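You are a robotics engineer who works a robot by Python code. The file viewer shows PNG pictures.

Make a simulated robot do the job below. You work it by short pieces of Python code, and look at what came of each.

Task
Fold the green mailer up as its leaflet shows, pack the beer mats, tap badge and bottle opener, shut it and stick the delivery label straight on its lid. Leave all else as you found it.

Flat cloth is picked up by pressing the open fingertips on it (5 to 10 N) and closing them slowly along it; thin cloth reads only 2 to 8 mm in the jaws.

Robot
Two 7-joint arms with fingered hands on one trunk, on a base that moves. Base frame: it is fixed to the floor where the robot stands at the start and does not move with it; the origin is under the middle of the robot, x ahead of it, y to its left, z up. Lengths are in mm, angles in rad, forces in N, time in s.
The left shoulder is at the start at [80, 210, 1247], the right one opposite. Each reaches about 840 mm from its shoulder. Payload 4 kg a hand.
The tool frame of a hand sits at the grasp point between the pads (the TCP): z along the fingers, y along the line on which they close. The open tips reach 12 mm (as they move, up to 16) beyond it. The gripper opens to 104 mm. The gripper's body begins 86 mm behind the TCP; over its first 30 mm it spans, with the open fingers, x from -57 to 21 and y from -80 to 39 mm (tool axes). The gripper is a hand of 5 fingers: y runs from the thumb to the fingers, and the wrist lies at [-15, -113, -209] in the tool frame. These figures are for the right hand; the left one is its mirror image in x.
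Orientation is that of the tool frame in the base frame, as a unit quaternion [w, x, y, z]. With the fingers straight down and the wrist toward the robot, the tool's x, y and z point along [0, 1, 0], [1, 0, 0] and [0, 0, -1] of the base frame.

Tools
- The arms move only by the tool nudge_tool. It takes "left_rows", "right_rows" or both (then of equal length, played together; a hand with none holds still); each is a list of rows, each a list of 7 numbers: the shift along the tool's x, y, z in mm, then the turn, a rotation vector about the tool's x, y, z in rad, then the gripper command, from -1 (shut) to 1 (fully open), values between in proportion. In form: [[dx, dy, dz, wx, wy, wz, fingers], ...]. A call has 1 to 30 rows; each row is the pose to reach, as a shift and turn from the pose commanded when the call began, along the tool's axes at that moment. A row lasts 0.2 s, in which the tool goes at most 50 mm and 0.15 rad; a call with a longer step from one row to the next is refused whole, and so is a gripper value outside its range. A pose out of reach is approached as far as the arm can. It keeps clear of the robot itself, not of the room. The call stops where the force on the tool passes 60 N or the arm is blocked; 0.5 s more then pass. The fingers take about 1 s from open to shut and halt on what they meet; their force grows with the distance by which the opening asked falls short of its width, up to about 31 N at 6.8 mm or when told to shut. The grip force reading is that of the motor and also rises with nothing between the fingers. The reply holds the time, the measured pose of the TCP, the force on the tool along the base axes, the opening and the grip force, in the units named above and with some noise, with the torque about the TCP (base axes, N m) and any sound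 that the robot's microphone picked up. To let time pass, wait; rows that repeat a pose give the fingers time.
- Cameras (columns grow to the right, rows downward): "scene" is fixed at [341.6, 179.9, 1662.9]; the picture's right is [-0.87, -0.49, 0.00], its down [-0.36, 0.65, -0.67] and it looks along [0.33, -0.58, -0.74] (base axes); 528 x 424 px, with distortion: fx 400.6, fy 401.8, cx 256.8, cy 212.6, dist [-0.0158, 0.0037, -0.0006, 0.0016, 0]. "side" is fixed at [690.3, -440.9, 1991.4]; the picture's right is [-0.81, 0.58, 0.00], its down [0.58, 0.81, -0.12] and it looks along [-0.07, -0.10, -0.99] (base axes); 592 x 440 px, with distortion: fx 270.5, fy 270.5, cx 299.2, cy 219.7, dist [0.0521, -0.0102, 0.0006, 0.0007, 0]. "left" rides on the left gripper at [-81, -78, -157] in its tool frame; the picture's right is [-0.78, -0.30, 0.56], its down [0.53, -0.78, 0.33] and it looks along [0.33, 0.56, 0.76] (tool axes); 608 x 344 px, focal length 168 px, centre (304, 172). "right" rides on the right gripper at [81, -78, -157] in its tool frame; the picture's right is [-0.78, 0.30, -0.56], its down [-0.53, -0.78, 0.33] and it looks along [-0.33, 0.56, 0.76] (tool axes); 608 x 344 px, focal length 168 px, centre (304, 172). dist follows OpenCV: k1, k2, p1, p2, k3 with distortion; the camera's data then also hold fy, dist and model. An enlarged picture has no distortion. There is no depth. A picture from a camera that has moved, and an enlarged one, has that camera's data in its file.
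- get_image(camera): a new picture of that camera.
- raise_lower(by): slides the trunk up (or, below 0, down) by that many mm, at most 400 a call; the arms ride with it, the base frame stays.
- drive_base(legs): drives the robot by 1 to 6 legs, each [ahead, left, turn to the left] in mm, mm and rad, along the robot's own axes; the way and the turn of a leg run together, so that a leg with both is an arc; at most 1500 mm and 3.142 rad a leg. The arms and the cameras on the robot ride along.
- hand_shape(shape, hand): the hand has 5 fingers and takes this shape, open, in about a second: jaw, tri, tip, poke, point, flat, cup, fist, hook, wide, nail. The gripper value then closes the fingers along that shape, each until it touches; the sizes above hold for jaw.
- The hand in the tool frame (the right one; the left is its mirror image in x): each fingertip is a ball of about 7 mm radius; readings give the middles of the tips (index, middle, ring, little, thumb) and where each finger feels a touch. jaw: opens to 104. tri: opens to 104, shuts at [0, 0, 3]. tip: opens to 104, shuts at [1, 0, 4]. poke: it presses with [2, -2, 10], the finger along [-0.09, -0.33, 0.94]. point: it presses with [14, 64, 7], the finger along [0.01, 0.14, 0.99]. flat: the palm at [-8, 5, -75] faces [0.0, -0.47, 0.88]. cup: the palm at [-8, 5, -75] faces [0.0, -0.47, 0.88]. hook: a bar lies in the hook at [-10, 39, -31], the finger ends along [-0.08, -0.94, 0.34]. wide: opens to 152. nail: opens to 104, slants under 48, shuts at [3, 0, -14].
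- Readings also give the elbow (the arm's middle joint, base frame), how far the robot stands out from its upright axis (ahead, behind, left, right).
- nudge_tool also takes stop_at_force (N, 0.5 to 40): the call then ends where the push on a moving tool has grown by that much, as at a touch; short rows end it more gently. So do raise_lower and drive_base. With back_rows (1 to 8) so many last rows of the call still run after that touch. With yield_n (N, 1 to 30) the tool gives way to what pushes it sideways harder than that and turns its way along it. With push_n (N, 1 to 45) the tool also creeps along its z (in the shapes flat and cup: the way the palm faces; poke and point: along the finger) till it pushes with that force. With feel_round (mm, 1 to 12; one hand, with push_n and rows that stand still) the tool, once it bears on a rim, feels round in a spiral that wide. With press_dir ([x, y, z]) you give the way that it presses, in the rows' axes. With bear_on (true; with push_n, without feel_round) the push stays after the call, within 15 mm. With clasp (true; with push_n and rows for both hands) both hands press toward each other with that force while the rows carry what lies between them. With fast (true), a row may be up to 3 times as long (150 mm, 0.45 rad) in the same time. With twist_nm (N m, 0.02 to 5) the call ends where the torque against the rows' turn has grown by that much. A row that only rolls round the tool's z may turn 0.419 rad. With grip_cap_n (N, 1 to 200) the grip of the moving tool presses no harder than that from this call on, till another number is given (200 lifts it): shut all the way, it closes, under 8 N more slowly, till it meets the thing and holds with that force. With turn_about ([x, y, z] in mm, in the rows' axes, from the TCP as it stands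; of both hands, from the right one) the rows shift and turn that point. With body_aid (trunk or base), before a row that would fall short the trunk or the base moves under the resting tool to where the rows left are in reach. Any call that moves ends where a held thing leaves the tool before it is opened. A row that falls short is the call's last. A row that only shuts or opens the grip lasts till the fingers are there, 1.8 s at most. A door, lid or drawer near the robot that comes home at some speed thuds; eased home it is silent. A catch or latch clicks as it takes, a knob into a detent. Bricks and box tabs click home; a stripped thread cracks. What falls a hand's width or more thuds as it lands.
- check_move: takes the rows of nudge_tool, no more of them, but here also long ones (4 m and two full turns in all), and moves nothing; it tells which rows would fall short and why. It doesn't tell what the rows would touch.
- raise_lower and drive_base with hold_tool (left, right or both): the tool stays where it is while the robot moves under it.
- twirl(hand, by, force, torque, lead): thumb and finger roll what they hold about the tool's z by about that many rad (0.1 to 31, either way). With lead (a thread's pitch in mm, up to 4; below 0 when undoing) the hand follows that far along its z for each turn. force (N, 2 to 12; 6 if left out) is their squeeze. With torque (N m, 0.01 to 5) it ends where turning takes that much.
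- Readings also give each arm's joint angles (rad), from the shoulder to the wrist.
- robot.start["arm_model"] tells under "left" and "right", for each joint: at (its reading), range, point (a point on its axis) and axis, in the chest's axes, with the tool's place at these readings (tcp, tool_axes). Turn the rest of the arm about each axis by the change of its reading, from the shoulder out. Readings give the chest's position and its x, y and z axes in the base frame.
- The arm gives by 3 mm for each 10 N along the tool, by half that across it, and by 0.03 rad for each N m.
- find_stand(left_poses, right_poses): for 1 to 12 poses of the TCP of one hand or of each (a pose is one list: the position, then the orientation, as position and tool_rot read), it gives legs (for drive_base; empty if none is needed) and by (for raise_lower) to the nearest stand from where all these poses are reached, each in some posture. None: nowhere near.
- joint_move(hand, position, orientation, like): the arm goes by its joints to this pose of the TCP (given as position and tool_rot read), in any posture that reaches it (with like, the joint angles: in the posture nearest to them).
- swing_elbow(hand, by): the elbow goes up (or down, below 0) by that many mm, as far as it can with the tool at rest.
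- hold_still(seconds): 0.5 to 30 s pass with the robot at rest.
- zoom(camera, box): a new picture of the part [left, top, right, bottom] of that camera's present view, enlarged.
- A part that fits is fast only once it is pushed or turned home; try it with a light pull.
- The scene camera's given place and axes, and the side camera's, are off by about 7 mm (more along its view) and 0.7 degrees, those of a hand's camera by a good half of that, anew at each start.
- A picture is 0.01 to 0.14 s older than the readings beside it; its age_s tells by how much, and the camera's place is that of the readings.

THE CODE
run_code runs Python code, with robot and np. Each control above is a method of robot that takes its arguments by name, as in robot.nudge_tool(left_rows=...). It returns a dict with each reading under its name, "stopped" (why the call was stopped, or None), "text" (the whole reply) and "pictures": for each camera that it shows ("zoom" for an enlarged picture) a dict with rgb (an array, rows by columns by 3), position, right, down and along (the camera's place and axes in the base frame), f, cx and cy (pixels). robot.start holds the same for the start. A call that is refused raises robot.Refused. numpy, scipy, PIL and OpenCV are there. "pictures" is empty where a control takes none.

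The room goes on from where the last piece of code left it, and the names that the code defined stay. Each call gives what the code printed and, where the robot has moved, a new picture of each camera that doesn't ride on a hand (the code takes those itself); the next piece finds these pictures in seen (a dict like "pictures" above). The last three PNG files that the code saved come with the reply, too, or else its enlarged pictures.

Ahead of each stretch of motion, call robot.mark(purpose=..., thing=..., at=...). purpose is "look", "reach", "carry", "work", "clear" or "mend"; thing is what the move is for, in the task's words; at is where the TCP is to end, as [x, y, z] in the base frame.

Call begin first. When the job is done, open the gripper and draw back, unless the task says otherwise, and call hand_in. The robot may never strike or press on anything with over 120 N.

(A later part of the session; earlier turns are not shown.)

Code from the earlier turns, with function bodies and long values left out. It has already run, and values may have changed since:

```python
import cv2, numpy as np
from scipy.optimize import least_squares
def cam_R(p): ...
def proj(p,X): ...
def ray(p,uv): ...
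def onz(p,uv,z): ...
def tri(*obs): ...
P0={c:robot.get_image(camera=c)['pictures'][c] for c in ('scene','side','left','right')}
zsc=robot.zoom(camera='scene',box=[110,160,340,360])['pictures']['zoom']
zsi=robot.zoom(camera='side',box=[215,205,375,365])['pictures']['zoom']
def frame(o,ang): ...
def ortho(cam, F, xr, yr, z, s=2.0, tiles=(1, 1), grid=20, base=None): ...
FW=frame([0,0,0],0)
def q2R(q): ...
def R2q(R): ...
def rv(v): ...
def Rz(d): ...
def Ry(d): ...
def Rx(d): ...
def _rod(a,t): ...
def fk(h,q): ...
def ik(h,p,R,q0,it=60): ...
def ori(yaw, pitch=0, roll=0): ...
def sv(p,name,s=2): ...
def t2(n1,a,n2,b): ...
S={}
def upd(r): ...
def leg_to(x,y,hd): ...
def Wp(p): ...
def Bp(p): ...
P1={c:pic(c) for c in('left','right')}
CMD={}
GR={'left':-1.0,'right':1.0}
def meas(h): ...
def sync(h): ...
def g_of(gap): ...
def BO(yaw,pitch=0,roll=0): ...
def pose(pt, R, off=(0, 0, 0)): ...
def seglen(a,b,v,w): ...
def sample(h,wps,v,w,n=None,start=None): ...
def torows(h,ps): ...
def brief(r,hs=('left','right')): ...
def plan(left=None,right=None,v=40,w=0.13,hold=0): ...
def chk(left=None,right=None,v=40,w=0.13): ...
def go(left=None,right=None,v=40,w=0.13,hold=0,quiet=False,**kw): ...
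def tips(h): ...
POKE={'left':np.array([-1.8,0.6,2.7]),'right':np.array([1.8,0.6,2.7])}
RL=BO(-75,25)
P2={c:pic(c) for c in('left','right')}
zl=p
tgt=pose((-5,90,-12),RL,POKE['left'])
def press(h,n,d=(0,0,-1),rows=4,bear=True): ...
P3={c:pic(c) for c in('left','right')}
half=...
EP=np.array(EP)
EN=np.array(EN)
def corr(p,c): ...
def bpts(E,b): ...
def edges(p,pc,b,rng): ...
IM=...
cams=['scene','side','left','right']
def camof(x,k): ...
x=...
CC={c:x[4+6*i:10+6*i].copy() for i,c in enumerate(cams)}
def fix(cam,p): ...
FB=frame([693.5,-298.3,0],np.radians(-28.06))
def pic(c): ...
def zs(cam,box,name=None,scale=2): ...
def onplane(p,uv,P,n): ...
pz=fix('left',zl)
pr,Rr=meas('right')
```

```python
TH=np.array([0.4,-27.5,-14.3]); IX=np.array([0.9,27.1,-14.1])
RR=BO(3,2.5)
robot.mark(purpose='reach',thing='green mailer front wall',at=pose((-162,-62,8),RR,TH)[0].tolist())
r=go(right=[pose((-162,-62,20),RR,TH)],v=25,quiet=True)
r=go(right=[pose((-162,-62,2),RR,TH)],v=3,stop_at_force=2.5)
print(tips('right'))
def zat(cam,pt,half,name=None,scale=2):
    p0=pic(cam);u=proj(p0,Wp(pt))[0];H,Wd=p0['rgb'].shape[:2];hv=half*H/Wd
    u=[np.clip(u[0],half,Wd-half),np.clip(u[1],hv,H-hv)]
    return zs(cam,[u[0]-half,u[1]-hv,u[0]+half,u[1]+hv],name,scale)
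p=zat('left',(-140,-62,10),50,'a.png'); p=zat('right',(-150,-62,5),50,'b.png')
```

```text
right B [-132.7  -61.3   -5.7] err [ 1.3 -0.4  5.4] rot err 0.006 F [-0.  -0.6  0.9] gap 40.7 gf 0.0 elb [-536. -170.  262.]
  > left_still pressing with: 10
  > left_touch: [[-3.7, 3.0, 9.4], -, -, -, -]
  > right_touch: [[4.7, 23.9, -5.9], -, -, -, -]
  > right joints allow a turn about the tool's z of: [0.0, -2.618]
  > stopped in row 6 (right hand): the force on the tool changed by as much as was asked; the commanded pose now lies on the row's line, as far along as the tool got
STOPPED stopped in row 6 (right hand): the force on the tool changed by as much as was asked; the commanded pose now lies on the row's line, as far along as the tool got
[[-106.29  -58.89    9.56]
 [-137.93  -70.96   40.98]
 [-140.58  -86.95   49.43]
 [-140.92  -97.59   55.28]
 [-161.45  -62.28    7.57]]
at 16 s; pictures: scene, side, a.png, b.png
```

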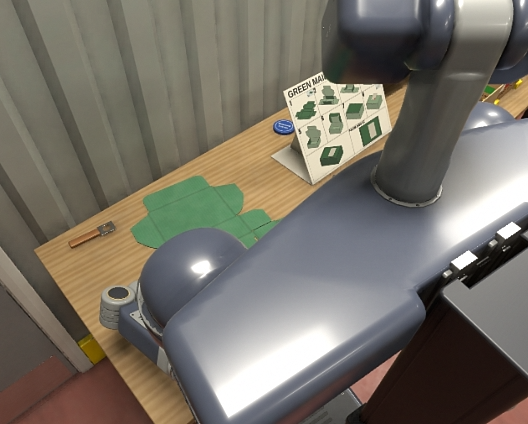

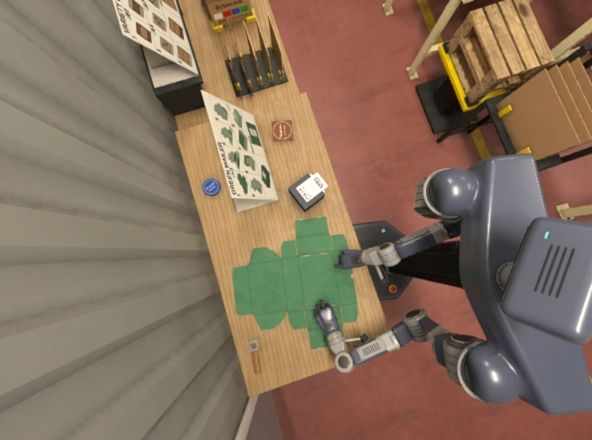

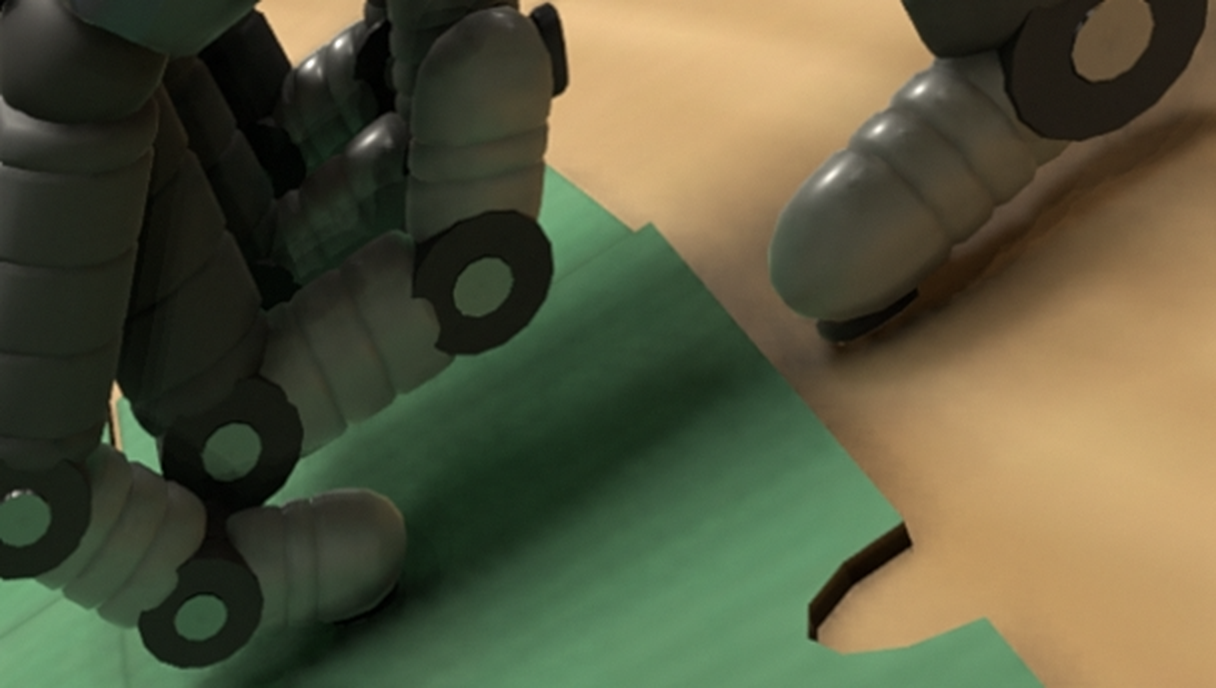

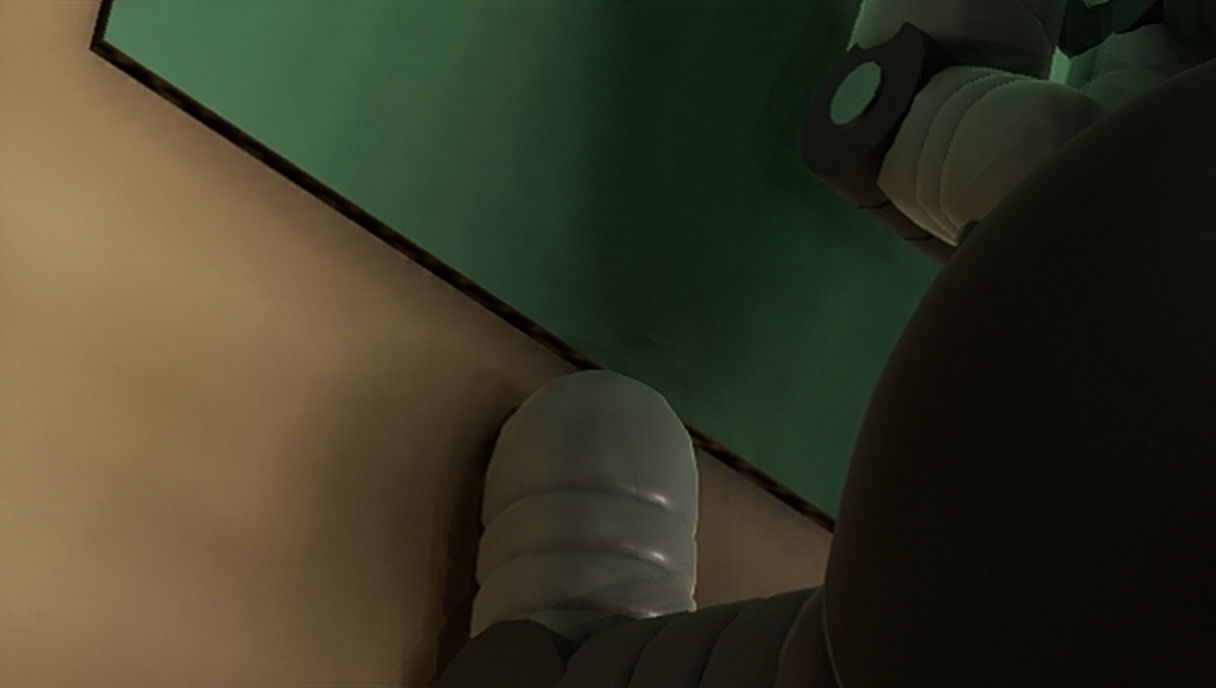

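```python
ZT=779.6
RR=BO(3,7)
print(tips('right')[[0,4]], Bp(CMD['right'][0]+CMD['right'][1]@TH))
t0=Bp(CMD['right'][0]+CMD['right'][1]@TH)
robot.mark(purpose='work',thing='green mailer front wall',at=pose((-152,-62,8),RR,TH)[0].tolist())
r=go(right=[pose(t0+[0,0,-0.5],RR,TH),pose(t0+[0,0,-4],RR,TH)],v=1.5,w=0.05,stop_at_force=2)
print(tips('right')[[0,4]])
t0=Bp(CMD['right'][0]+CMD['right'][1]@TH)
r=go(right=[pose(t0+[12,0,0],RR,TH)],v=1.5,stop_at_force=4)
print(tips('right')[[0,4]])
p=zat('left',(-140,-62,10),50,'a.png'); p=zat('right',(-150,-62,5),50,'b.png')
```

```text
[[-106.29  -58.89   10.96]
 [-161.45  -62.28    8.97]] [-160.73  -62.38    8.79]
right B [-132.   -58.8   -3.7] err [-0.3  2.4  2.4] rot err 0.006 F [0.3 0.3 0.3] gap 40.7 gf 0.0 elb [-545. -172.  276.]
  > left_still pressing with: 10
  > left_touch: [[-2.8, 2.2, 9.0], -, -, -, -]
  > right joints allow a turn about the tool's z of: [0.0, -2.618]
  > stopped in row 4 (right hand): the force on the tool changed by as much as was asked; the commanded pose now lies on the row's line, as far along as the tool got
STOPPED stopped in row 4 (right hand): the force on the tool changed by as much as was asked; the commanded pose now lies on the row's line, as far along as the tool got
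[[-106.92  -56.56   13.54]
 [-161.53  -58.16    7.95]]
right B [-125.5  -59.5   -3.4] err [-5.4 -0.7  0.3] rot err 0.004 F [0.  0.8 1.5] gap 40.7 gf 0.1 elb [-541. -169.  268.]
  > left_still pressing with: 10
  > left_touch: [[-2.7, 3.8, 9.3], -, -, -, -]
  > right_touch: [-, -, -, -, [-1.6, -28.7, -7.1]]
  > right joints allow a turn about the tool's z of: [0.0, -2.618]
  > stopped in row 7 (right hand): the force on the tool changed by as much as was asked; the commanded pose now lies on the row's line, as far along as the tool got
STOPPED stopped in row 7 (right hand): the force on the tool changed by as much as was asked; the commanded pose now lies on the row's line, as far along as the tool got
[[-100.39  -57.38   13.95]
 [-154.98  -58.9     8.14]]
at 19 s; pictures: scene, side, a.png, b.png
```

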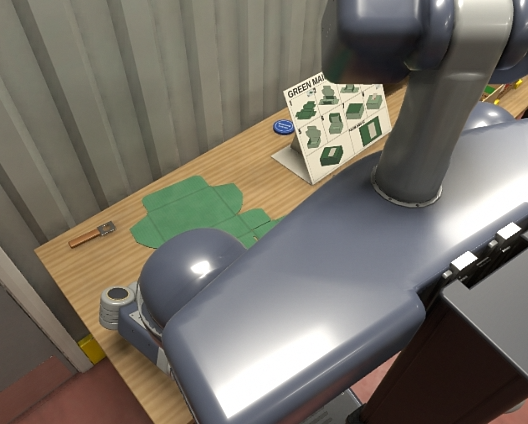

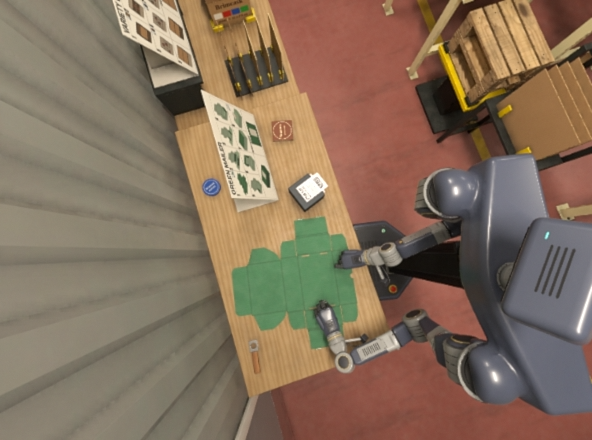

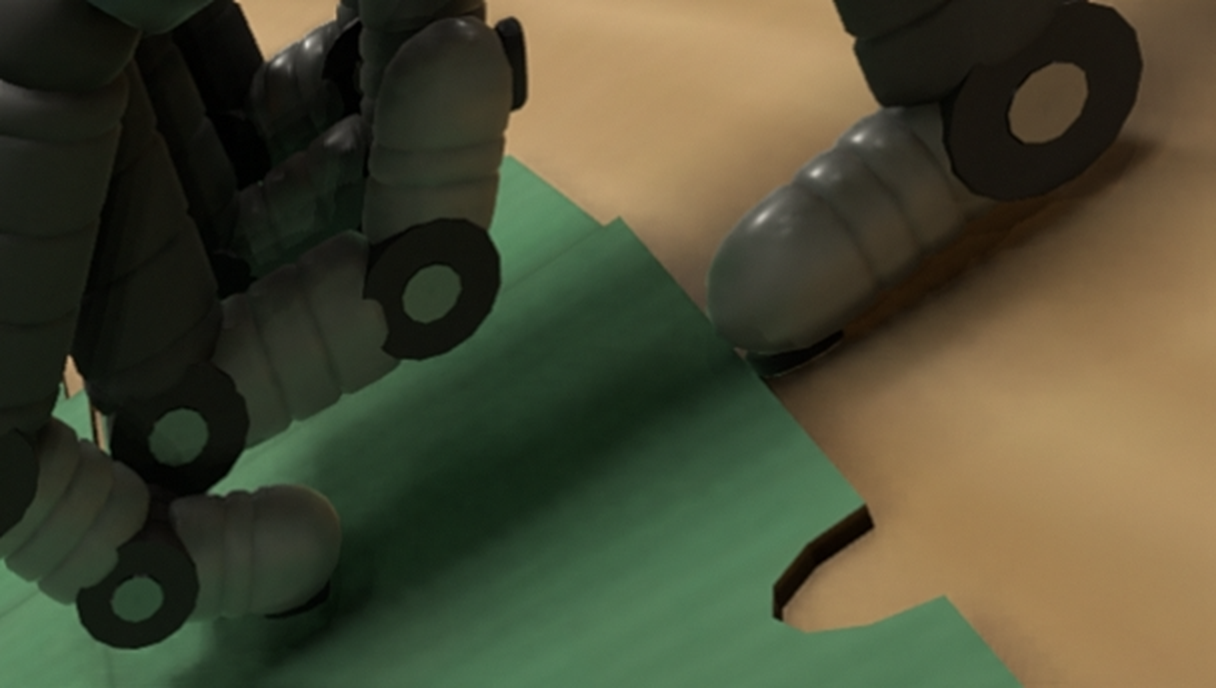

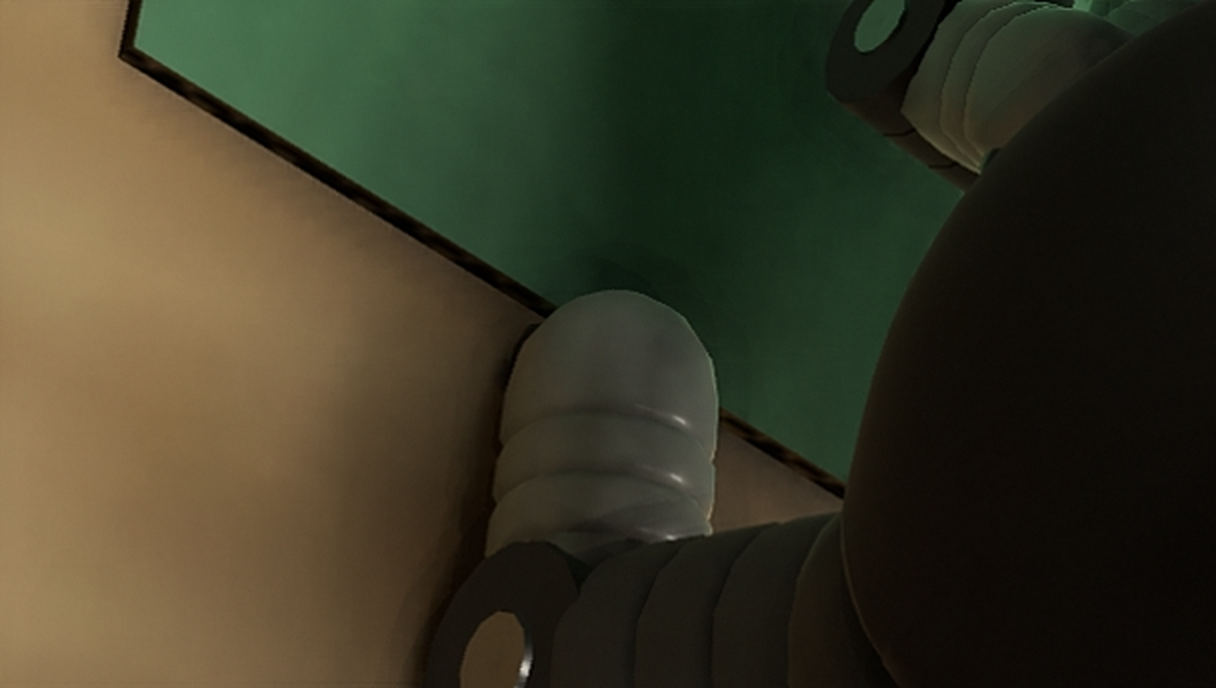

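```python
def cur(h,off=(0,0,0)): return Bp(CMD[h][0]+CMD[h][1]@np.array(off,float))
def tdir(h,d): return [float(v) for v in CMD[h][1].T@FB[1]@(np.array(d,float)/np.linalg.norm(d))]
t0=cur('right',TH)
robot.mark(purpose='work',thing='green mailer front wall',at=pose(t0+[2,0,12],RR,TH)[0].tolist())
ps=[pose(t0+[0,0,z],RR,TH)+(GR['right'],) for z in (0,0,0,1,2.5,4,6,8,10,12)]
r=upd(robot.nudge_tool(right_rows=torows('right',ps),push_n=3,press_dir=tdir('right',(1,0,0))))
CMD['right']=(meas('right')[0],RR)
brief(r); print(tips('right')[[0,4]])
p=zat('left',(-140,-62,10),70,'a.png'); p=zat('right',(-150,-62,5),70,'b.png')
```

```text
left B [-9.7 93.4 10.3] err [-0.6  1.4  2.3] rot err 0.012 F [-0.6  0.7  9.4] gap 0.0 gf 0.0 elb [-329.  180.  168.]
right B [-119.9  -58.9    8.2] err [0. 0. 0.] rot err 0.004 F [-1.   0.  -0.2] gap 40.7 gf 0.1 elb [-537. -172.  267.]
  > left_still pressing with: 10
  > left_touch: [[-3.1, 3.9, 9.2], -, -, -, -]
  > right joints allow a turn about the tool's z of: [0.0, -2.618]
[[ -94.81  -56.79   25.55]
 [-149.4   -58.31   19.74]]
at 22 s; pictures: scene, side, a.png, b.png
```

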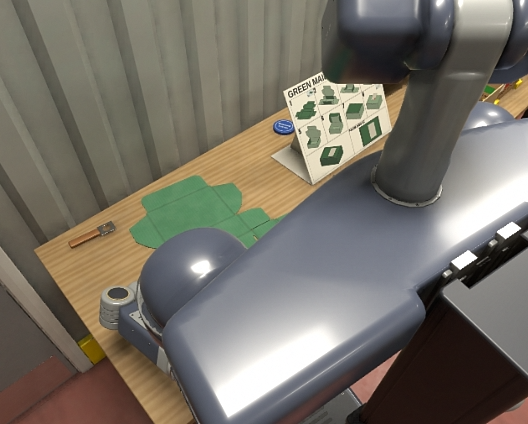

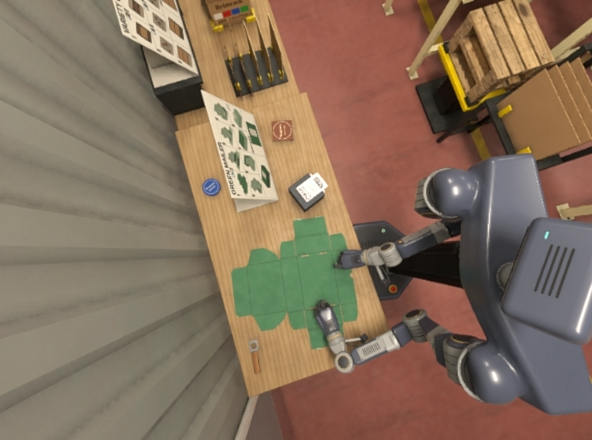

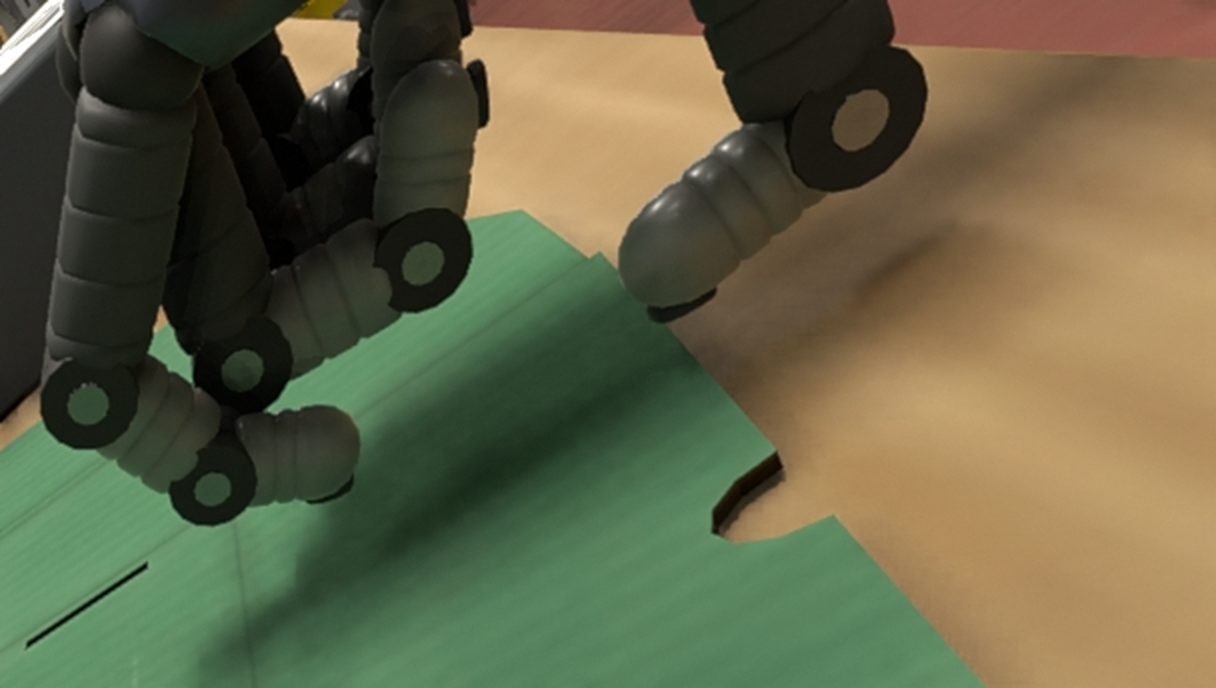

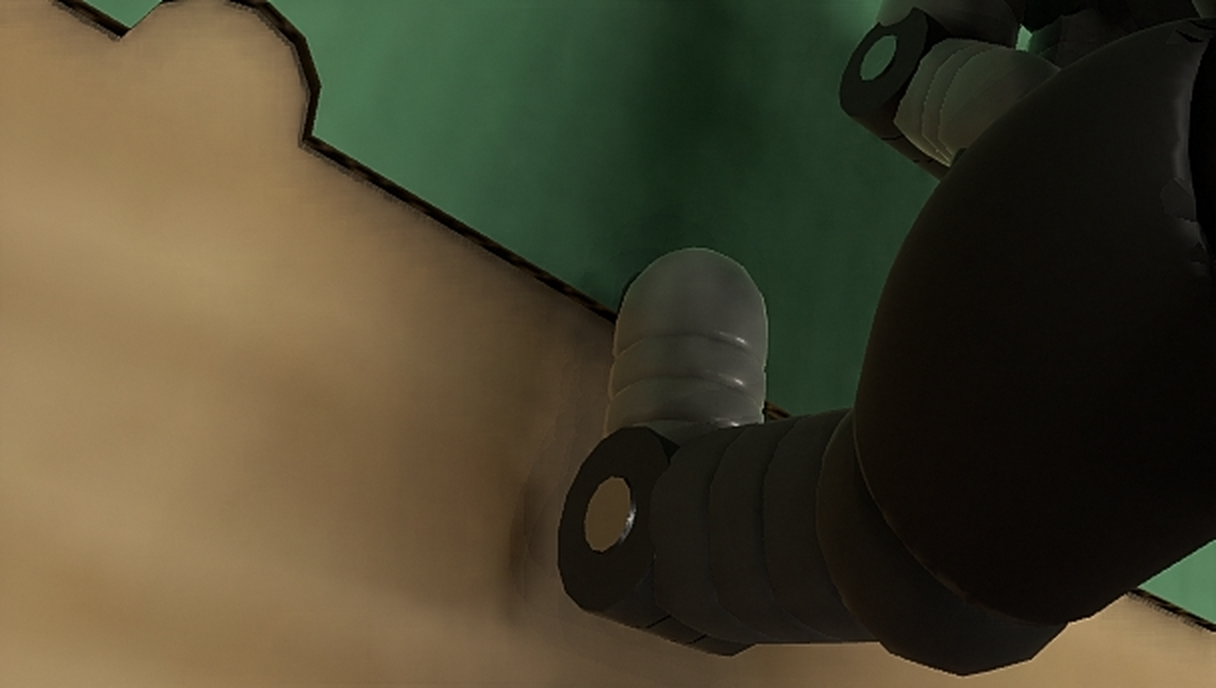

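```python
TH1=np.array([-0.7,-58.5,2.1]); IX1=np.array([0.7,56.8,2.3])
RR=BO(3,4)
robot.mark(purpose='mend',thing='green mailer front wall',at=pose((-160,-55,7),RR,TH1)[0].tolist())
p1=pose((-162,-55,22),RR,TH1); p0=CMD['right']
r=go(right=[(p0[0]+[0,0,18],RR,GR['right']),p1+(1.0,)],v=20,hold=2)
print(tips('right')[[0,4]],S['right_fingertips'])
r=go(right=[pose((-162,-55,3),RR,TH1)],v=3,stop_at_force=2.5)
print(tips('right')[[0,4]])
p=zat('left',(-140,-55,10),50,'a.png'); p=zat('right',(-150,-55,5),50,'b.png')
```

```text
right B [-105.   -53.1   26.5] err [-1.  -1.9 -1.7] rot err 0.004 F [ 0.6 -0.   0.4] gap 98.1 gf 0.1 elb [-518. -171.  249.]
  > left_mean force: [-0.09, 0.88, 9.39]
  > left_still pressing with: 10
  > left_touch: [[-3.0, 2.4, 9.4], -, -, -, -]
  > right_mean force: [0.11, -0.03, 0.21]
  > right joints allow a turn about the tool's z of: [0.0, -2.443]
[[ -46.66  -49.96   28.81]
 [-163.08  -54.84   20.7 ]] [[0.2, 58.4, 1.7], [-9.3, -3.8, -46.9], [-25.1, -7.0, -55.5], [-35.7, -7.7, -61.4], [1.2, -58.4, 1.8]]
right B [-103.2  -51.5   13. ] err [ 0.7 -0.2  3.8] rot err 0.005 F [-0.6  0.6  1.5] gap 96.7 gf 0.0 elb [-512. -171.  247.]
  > left_still pressing with: 10
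  > left_touch: [[-3.0, 2.7, 9.0], -, -, -, -]
  > right_touch: [-, -, -, -, [0.0, -61.3, 8.1]]
  > right joints allow a turn about the tool's z of: [0.0, -2.618]
  > stopped in row 7 (right hand): the force on the tool changed by as much as was asked; the commanded pose now lies on the row's line, as far along as the tool got
STOPPED stopped in row 7 (right hand): the force on the tool changed by as much as was asked; the commanded pose now lies on the row's line, as far along as the tool got
[[ -46.39  -48.66   13.55]
 [-162.83  -54.77    8.25]]
at 25 s; pictures: scene, side, a.png, b.png
```

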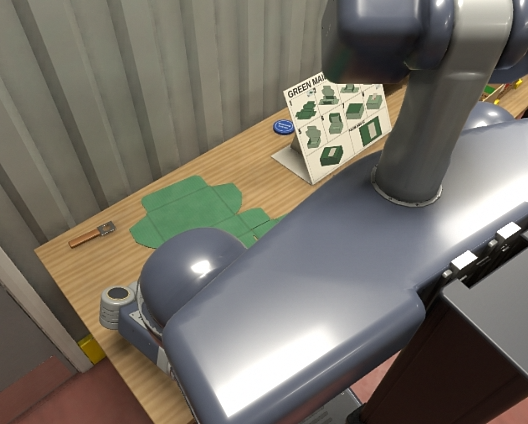

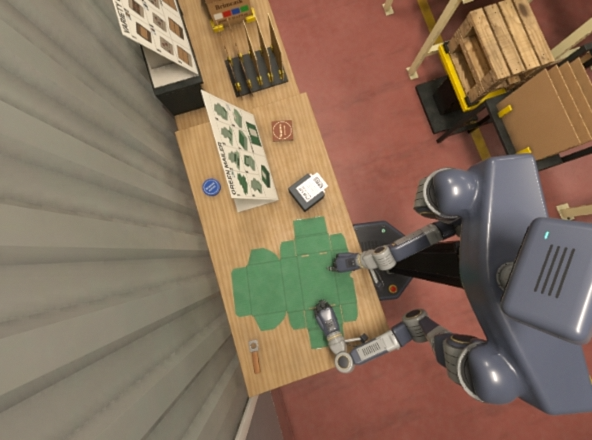

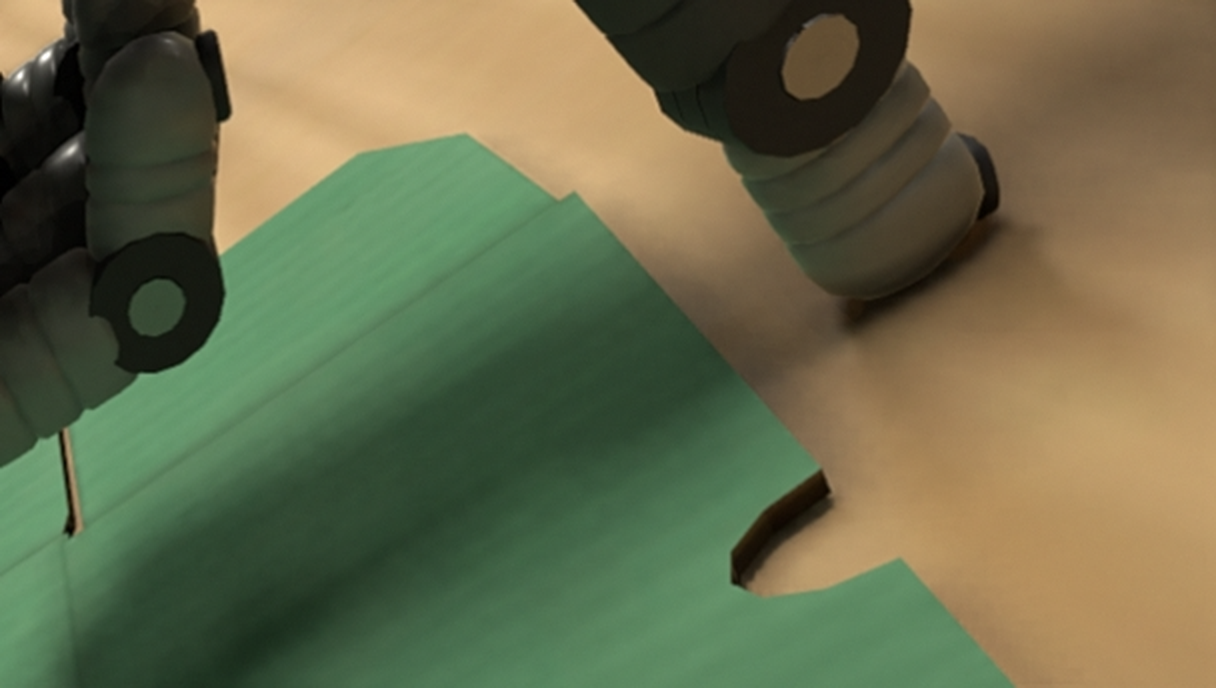

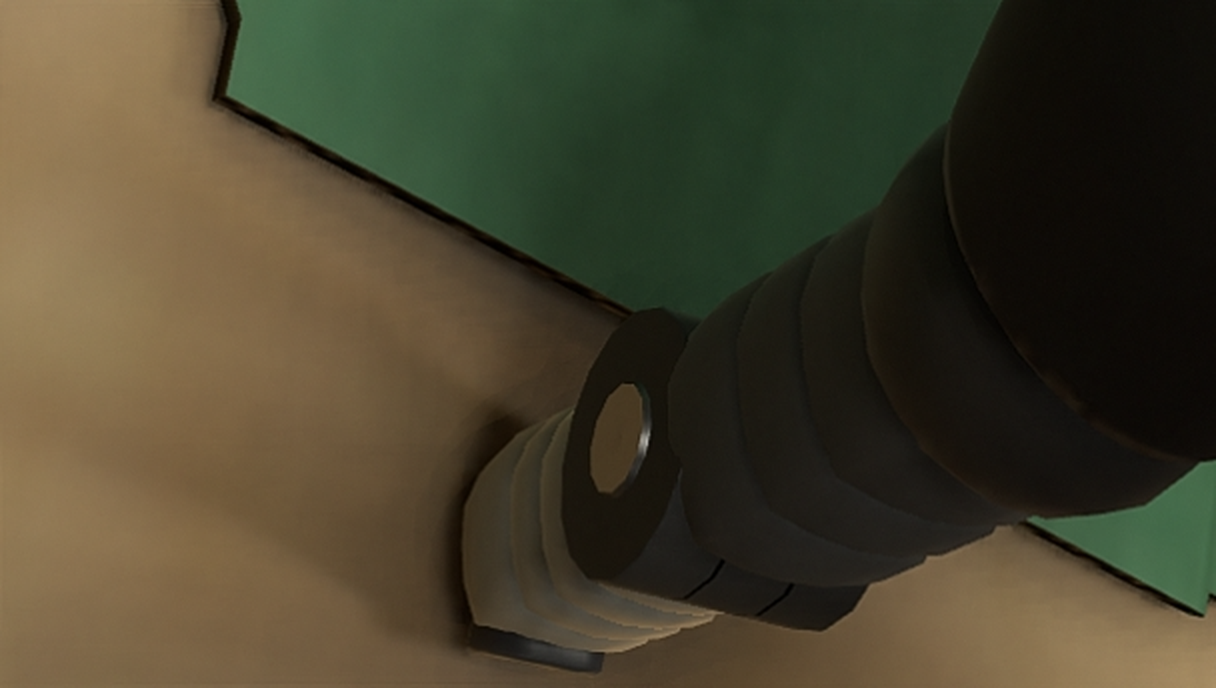

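```python
t0=cur('right',TH1); print(t0)
robot.mark(purpose='work',thing='green mailer front wall',at=pose(t0+[8,0,12],RR,TH1)[0].tolist())
r=go(right=[pose(t0+[10,0,0],RR,TH1)],v=1.5,stop_at_force=3.5)
print(tips('right')[[0,4]])
p=zat('left',(-140,-55,10),50,'a.png')
t0=cur('right',TH1)
ps=[pose(t0+[0,0,z],RR,TH1)+(GR['right'],) for z in (0,0,0,0,1,2.5,4,6,8,10,12)]
r=upd(robot.nudge_tool(right_rows=torows('right',ps),push_n=3,press_dir=tdir('right',(1,0,0))))
CMD['right']=(meas('right')[0],RR)
brief(r); print(tips('right')[[0,4]])
p=zat('left',(-140,-55,10),70,'b.png'); p=zat('right',(-150,-55,5),70,'c.png')
```

```text
[-161.19  -55.33    6.37]
right B [-94.3 -52.4  13.1] err [-1.2 -0.8  0.6] rot err 0.007 F [-1.7 -0.9  1.2] gap 96.8 gf 0.0 elb [-503. -170.  235.]
  > left_still pressing with: 10
  > left_touch: [[-2.8, 2.9, 8.7], -, -, -, -]
  > right_touch: [-, -, -, -, [0.0, -60.5, 8.5]]
  > right joints allow a turn about the tool's z of: [0.0, -2.618]
[[ -37.51  -49.59   13.56]
 [-153.96  -55.7     8.45]]
left B [-8.8 92.2 10. ] err [0.3 0.2 2. ] rot err 0.012 F [-1.4  0.4  9.4] gap 0.0 gf 0.0 elb [-329.  180.  168.]
right B [-89.  -53.1  24.6] err [0. 0. 0.] rot err 0.006 F [-0.7  0.4  0.8] gap 100.2 gf 0.0 elb [-501. -173.  234.]
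  > left_still pressing with: 10
  > left_touch: [[-2.8, 3.1, 8.9], -, -, -, -]
  > right joints allow a turn about the tool's z of: [0.0, -5.061]
[[ -32.16  -50.32   25.21]
 [-147.53  -56.54   18.86]]
at 31 s; pictures: scene, side, a.png, b.png, c.png
```

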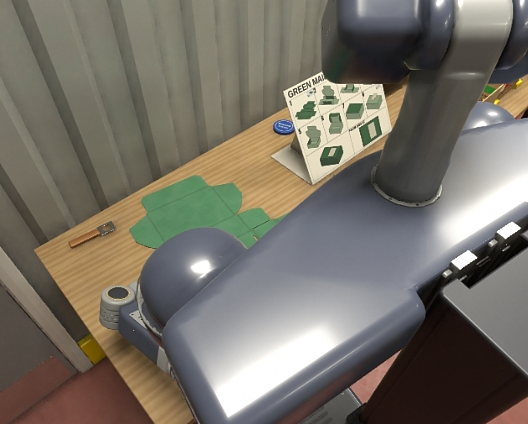

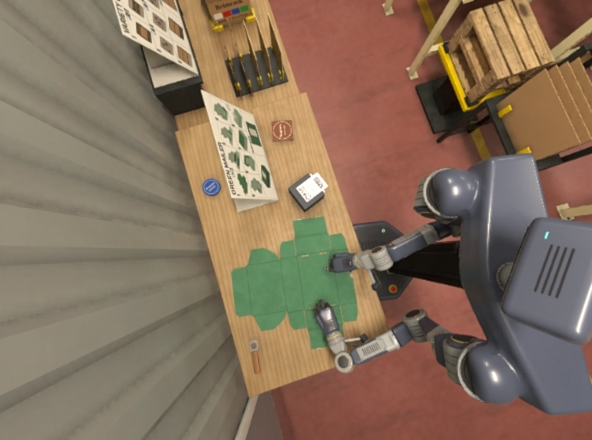

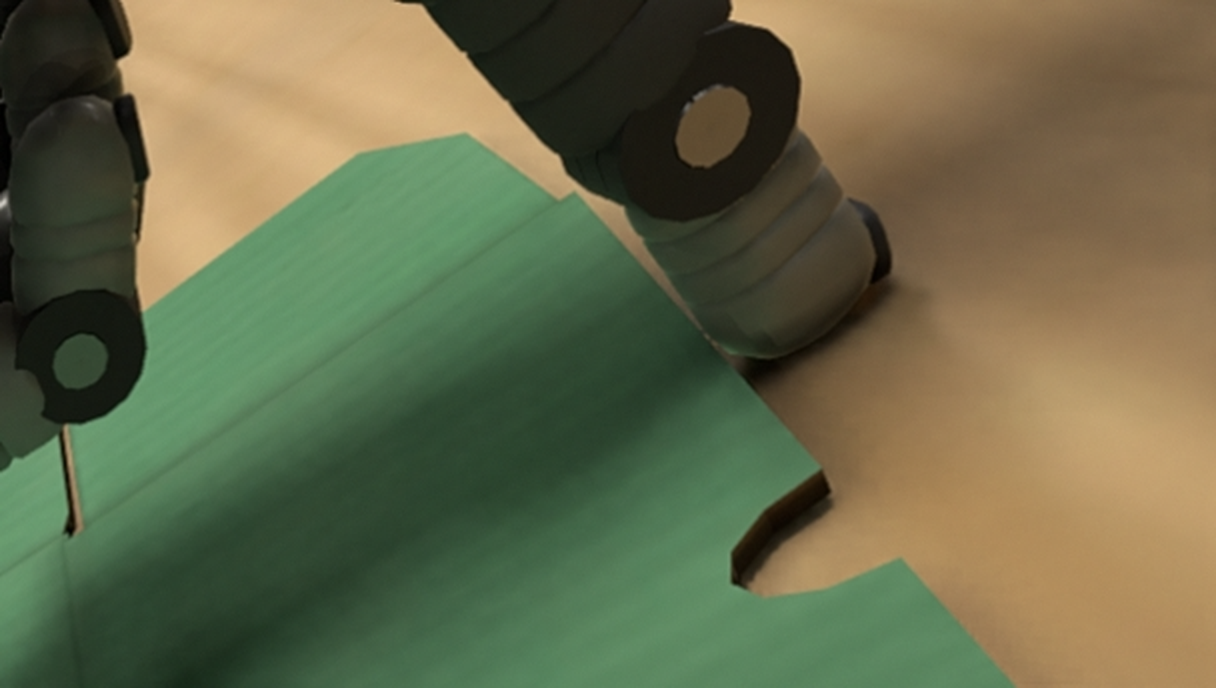

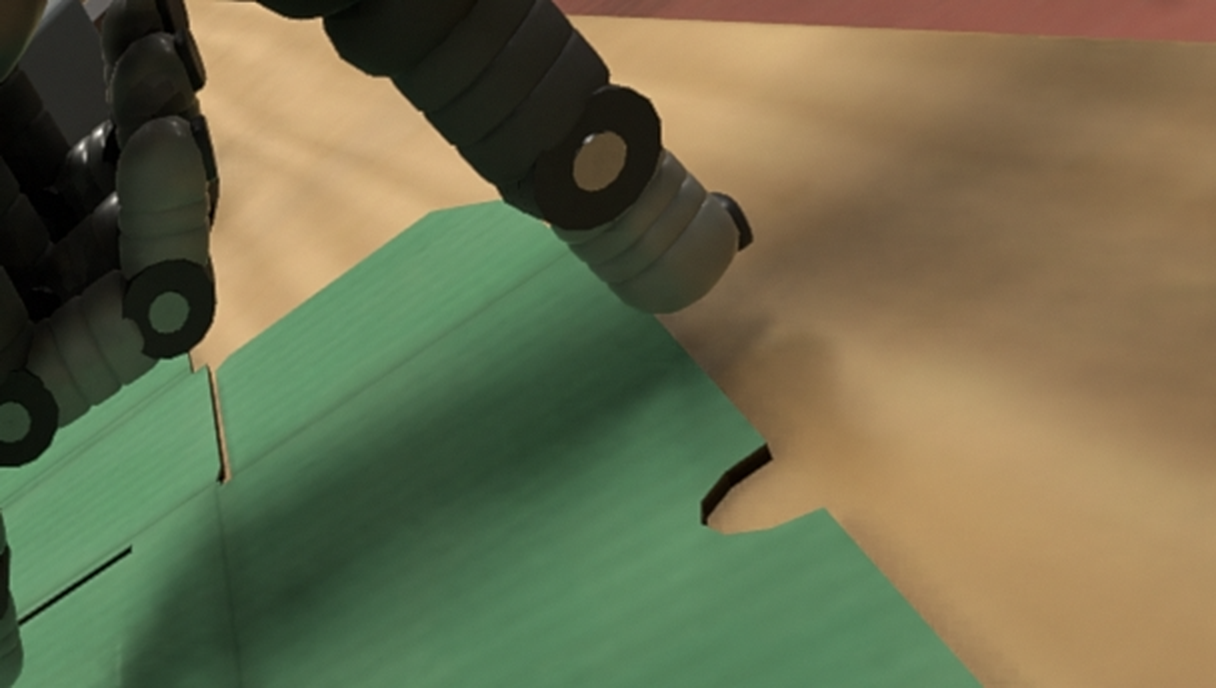

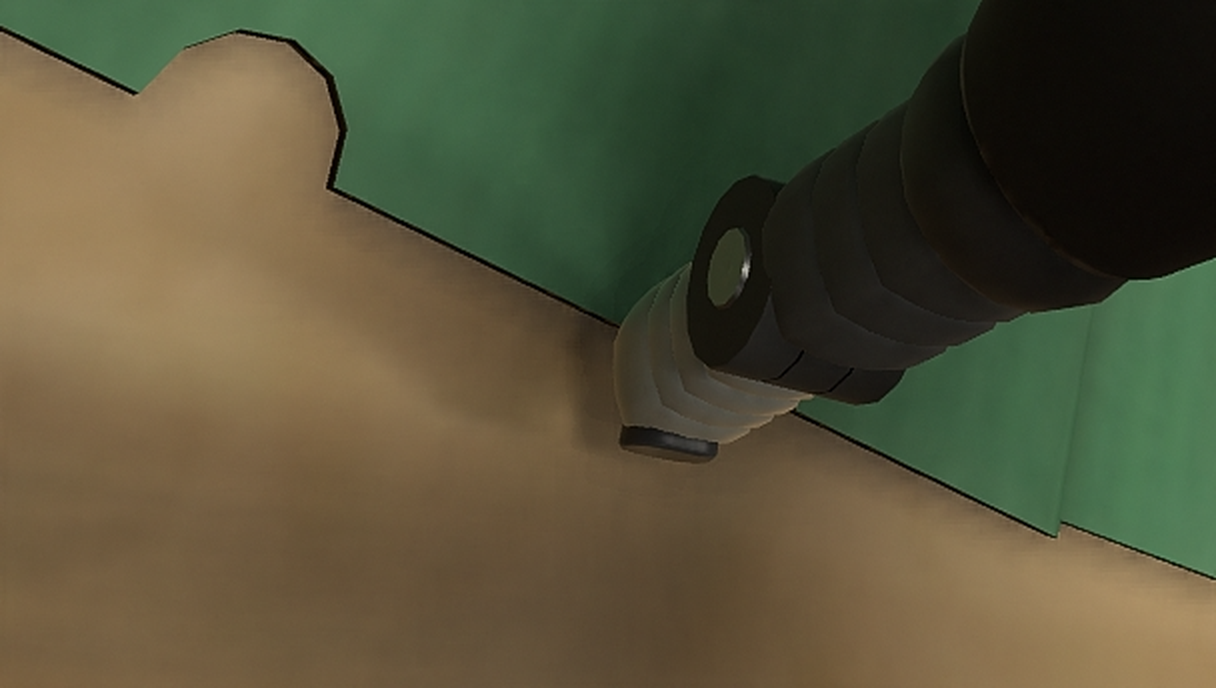

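```python
def fitblank(b0,cams_=('side','left','right'),z=783.0,sel=None):
    ps=[]
    for c in cams_:
        if c=='side':
            p0=pic(c);u=proj(p0,bpts(EP,b0));ps.append(zs(c,[u[:,0].min()-8,u[:,1].min()-8,u[:,0].max()+8,u[:,1].max()+8]))
        else: ps.append(pic(c))
    b=np.array(b0,float)
    for rng in (12,6,3):
        OB=[[o for o in edges(p,p,b,rng) if sel is None or sel(EP[o[0]])] for p in ps]
        def res(y):
            bb=np.r_[y,b[3]]
            return np.concatenate([((proj(p,bpts(EP[[a[0] for a in ob]],bb))-np.array([a[1] for a in ob]))*np.array([a[2] for a in ob])).sum(1) for p,ob in zip(ps,OB) if ob])
        s=least_squares(res,b[:3],loss='soft_l1');b[:3]=s.x
    print('fit',b.round(2),[len(o) for o in OB],np.sqrt(np.mean(s.fun**2)).round(2));return b
b=fitblank([693.5,-298.3,-28.06,1.006],('side',))
ZT=780.3
ortho('side',FW,(400,1250),(-450,200),ZT,1.6,(3,3),grid=50).save('a.png')
```

```text
fit [ 695.62 -300.9   -27.05    1.01] [150] 0.15
at 31 s; pictures: a.png
```

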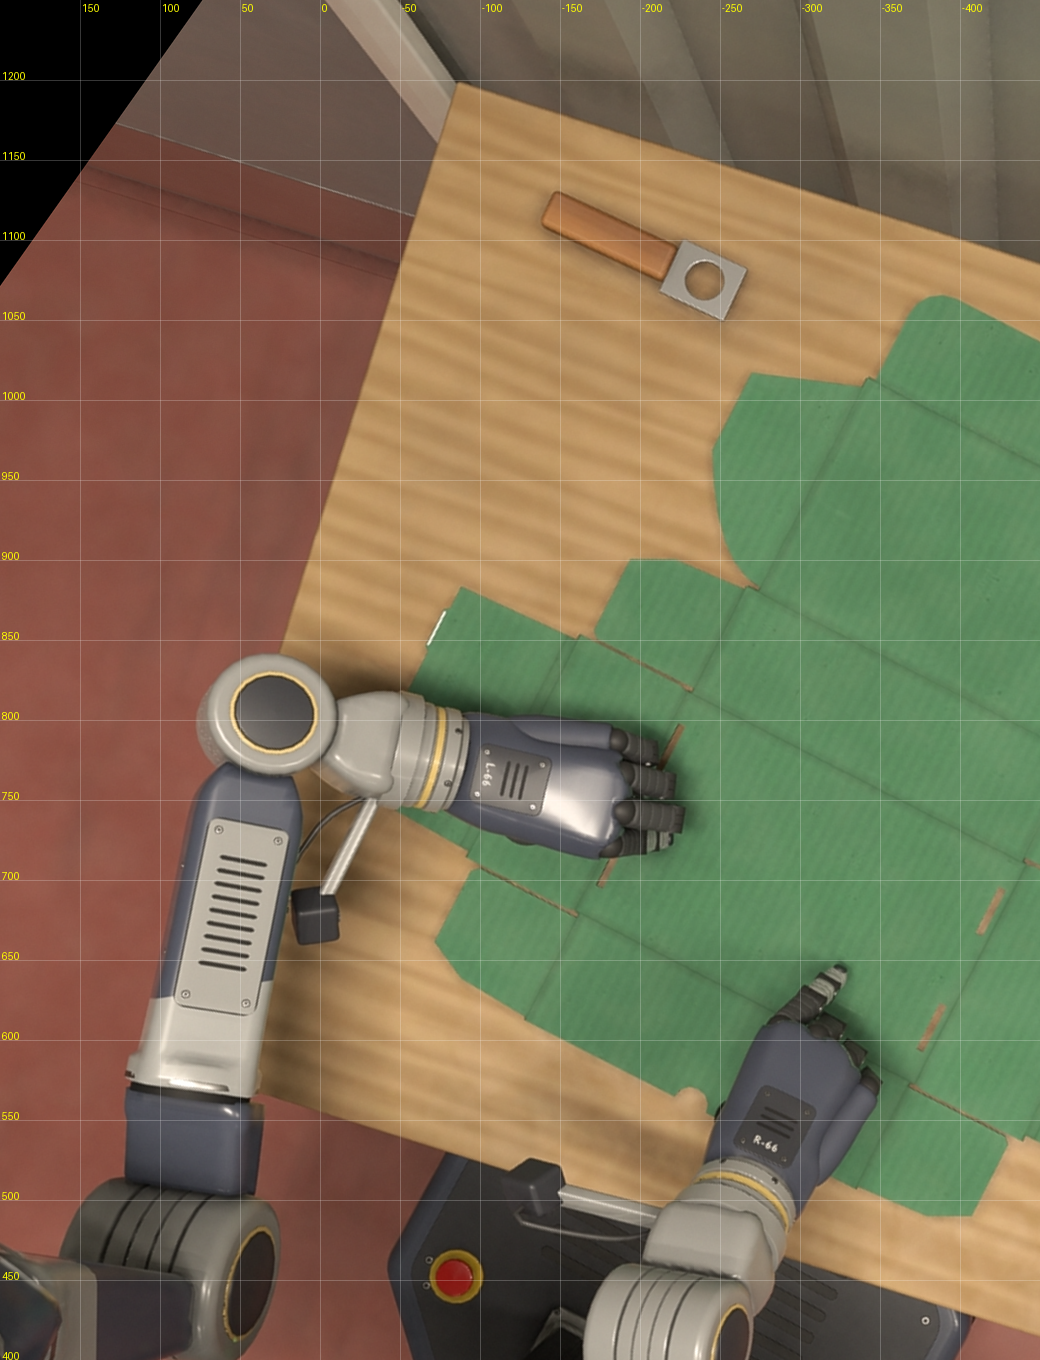

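```python
FB=frame([b[0],b[1],0],np.radians(b[2]))
TC=np.array([586,104.6]); TH_=-17.3
RH=BO(25,25)
robot.mark(purpose='reach',thing='green mailer',at=pose((-15,-60,10),RH,POKE['right'])[0].tolist())
r=go(right=[pose((-25,-60,42),RH,POKE['right'])],v=30,quiet=True)
r=upd(robot.hand_shape(shape='poke',hand='right')); GR['right']=-1.0
print(S['right_fingertips'],S['right_finger_gap'])
r=go(right=[pose((-16,-60,20),RH,POKE['right']),pose((-15,-60,4),RH,POKE['right'])],v=5,stop_at_force=3)
r=press('right',8)
print(tips('right')[0],tips('left')[0])
```

```text
[[1.7, 3.7, 3.9], [-9.0, -4.3, -43.0], [-24.6, -6.9, -52.6], [-37.6, -9.0, -56.8], [10.8, -0.4, -38.4]] 0.0
right B [-17.3 -61.2  11.6] err [-1.5  1.2  5.4] rot err 0.002 F [ 0.  -0.1  0.8] gap 0.0 gf 0.1 elb [-458. -266.  202.]
  > left_still pressing with: 10
  > left_touch: [[-2.9, 3.9, 8.9], -, -, -, -]
  > right_touch: [[2.4, -1.1, 8.8], -, -, -, -]
  > right joints allow a turn about the tool's z of: [0.349, -1.396]
  > stopped in row 8 (right hand): the force on the tool changed by as much as was asked; the commanded pose now lies on the row's line, as far along as the tool got
STOPPED stopped in row 8 (right hand): the force on the tool changed by as much as was asked; the commanded pose now lies on the row's line, as far along as the tool got
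right B [-18.  -60.5  10.6] err [-0.7  0.7 -1. ] rot err 0.006 F [-1.9  0.   8.5] gap 0.0 gf 0.1 elb [-457. -268.  202.]
  > left_mean force: [0.23, 2.07, 8.97]
  > left_still pressing with: 10
  > left_touch: [[-2.8, 3.0, 7.8], -, -, -, -]
  > right_mean force: [-0.85, -0.09, 6.35]
  > right_still pressing with: 8
  > right_touch: [[3.9, 2.3, 10.1], -, -, -, -]
  > right joints allow a turn about the tool's z of: [0.349, -1.396]
[-16.8  -57.63   8.36] [-11.3   89.06   7.23]
at 38 s; pictures: scene, side
```

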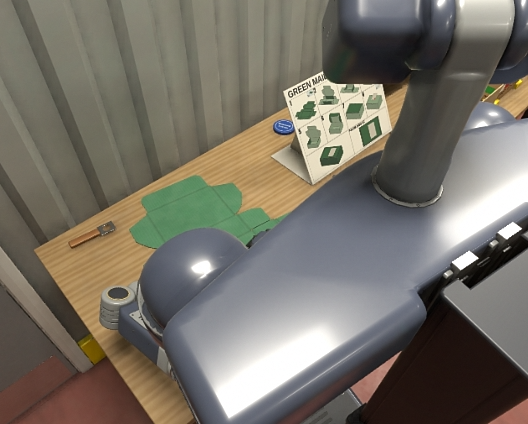

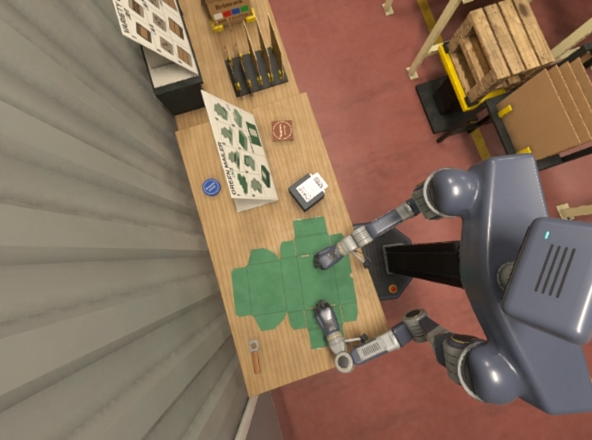

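```python
RT=Rz(TH_)[:2,:2]
def Tw(x,y): return TC+RT@np.array([x,y],float)
def wT(p): return RT.T@(np.array(p[:2],float)-TC)
def robot_for(bnow,bnew):
    x0,y0,h0=S['robot x, y, heading'];d=bnew[2]-bnow[2]
    p=np.array(bnew[:2])+Rz(d)[:2,:2]@(np.array([x0,y0])-bnow[:2]);return p[0],p[1],h0+np.radians(d)
print(wT(b))
b1=np.r_[Tw(100,-360),-23.0]
leg=leg_to(*robot_for(b,b1));print(leg)
robot.mark(purpose='carry',thing='green mailer',at=[float(b1[0]),float(b1[1]),790.0])
r=upd(robot.drive_base(legs=[leg]));sync('left');sync('right')
b=fitblank(np.r_[b1,1.006],('side',));FB=frame([b[0],b[1],0],np.radians(b[2]))
brief(r);print(wT(b),S['robot x, y, heading'],tips('right')[0],tips('left')[0])
```

```text
[ 225.24 -354.55]
[-121.06283587816623, -54.02824468737858, 0.07067722932904003]
fit [ 54246.27 -25665.28    -25.33      1.01] [8] 0.15
left B [-59387.7     81.1      9.4] err [0. 0. 0.] rot err 0.000 F [-2.1 -0.7 10. ] gap 0.0 gf 0.0 elb [-59706.    164.    166.]
right B [-59387.8    -74.1     11.4] err [0. 0. 0.] rot err 0.000 F [ 0.7 -0.8  8.6] gap 0.0 gf 0.0 elb [-59820.   -297.    201.]
  > left_touch: [[-3.7, 3.2, 9.3], -, -, -, -]
  > right_touch: [[5.1, 1.8, 10.6], -, -, -, -]
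[58896.03 -8646.86] [202.4, -127.2, -0.429] [-59389.55    -72.11      8.87] [-59388.46     76.21      7.34]
at 40 s; pictures: scene, side, 149_zoom.png
```

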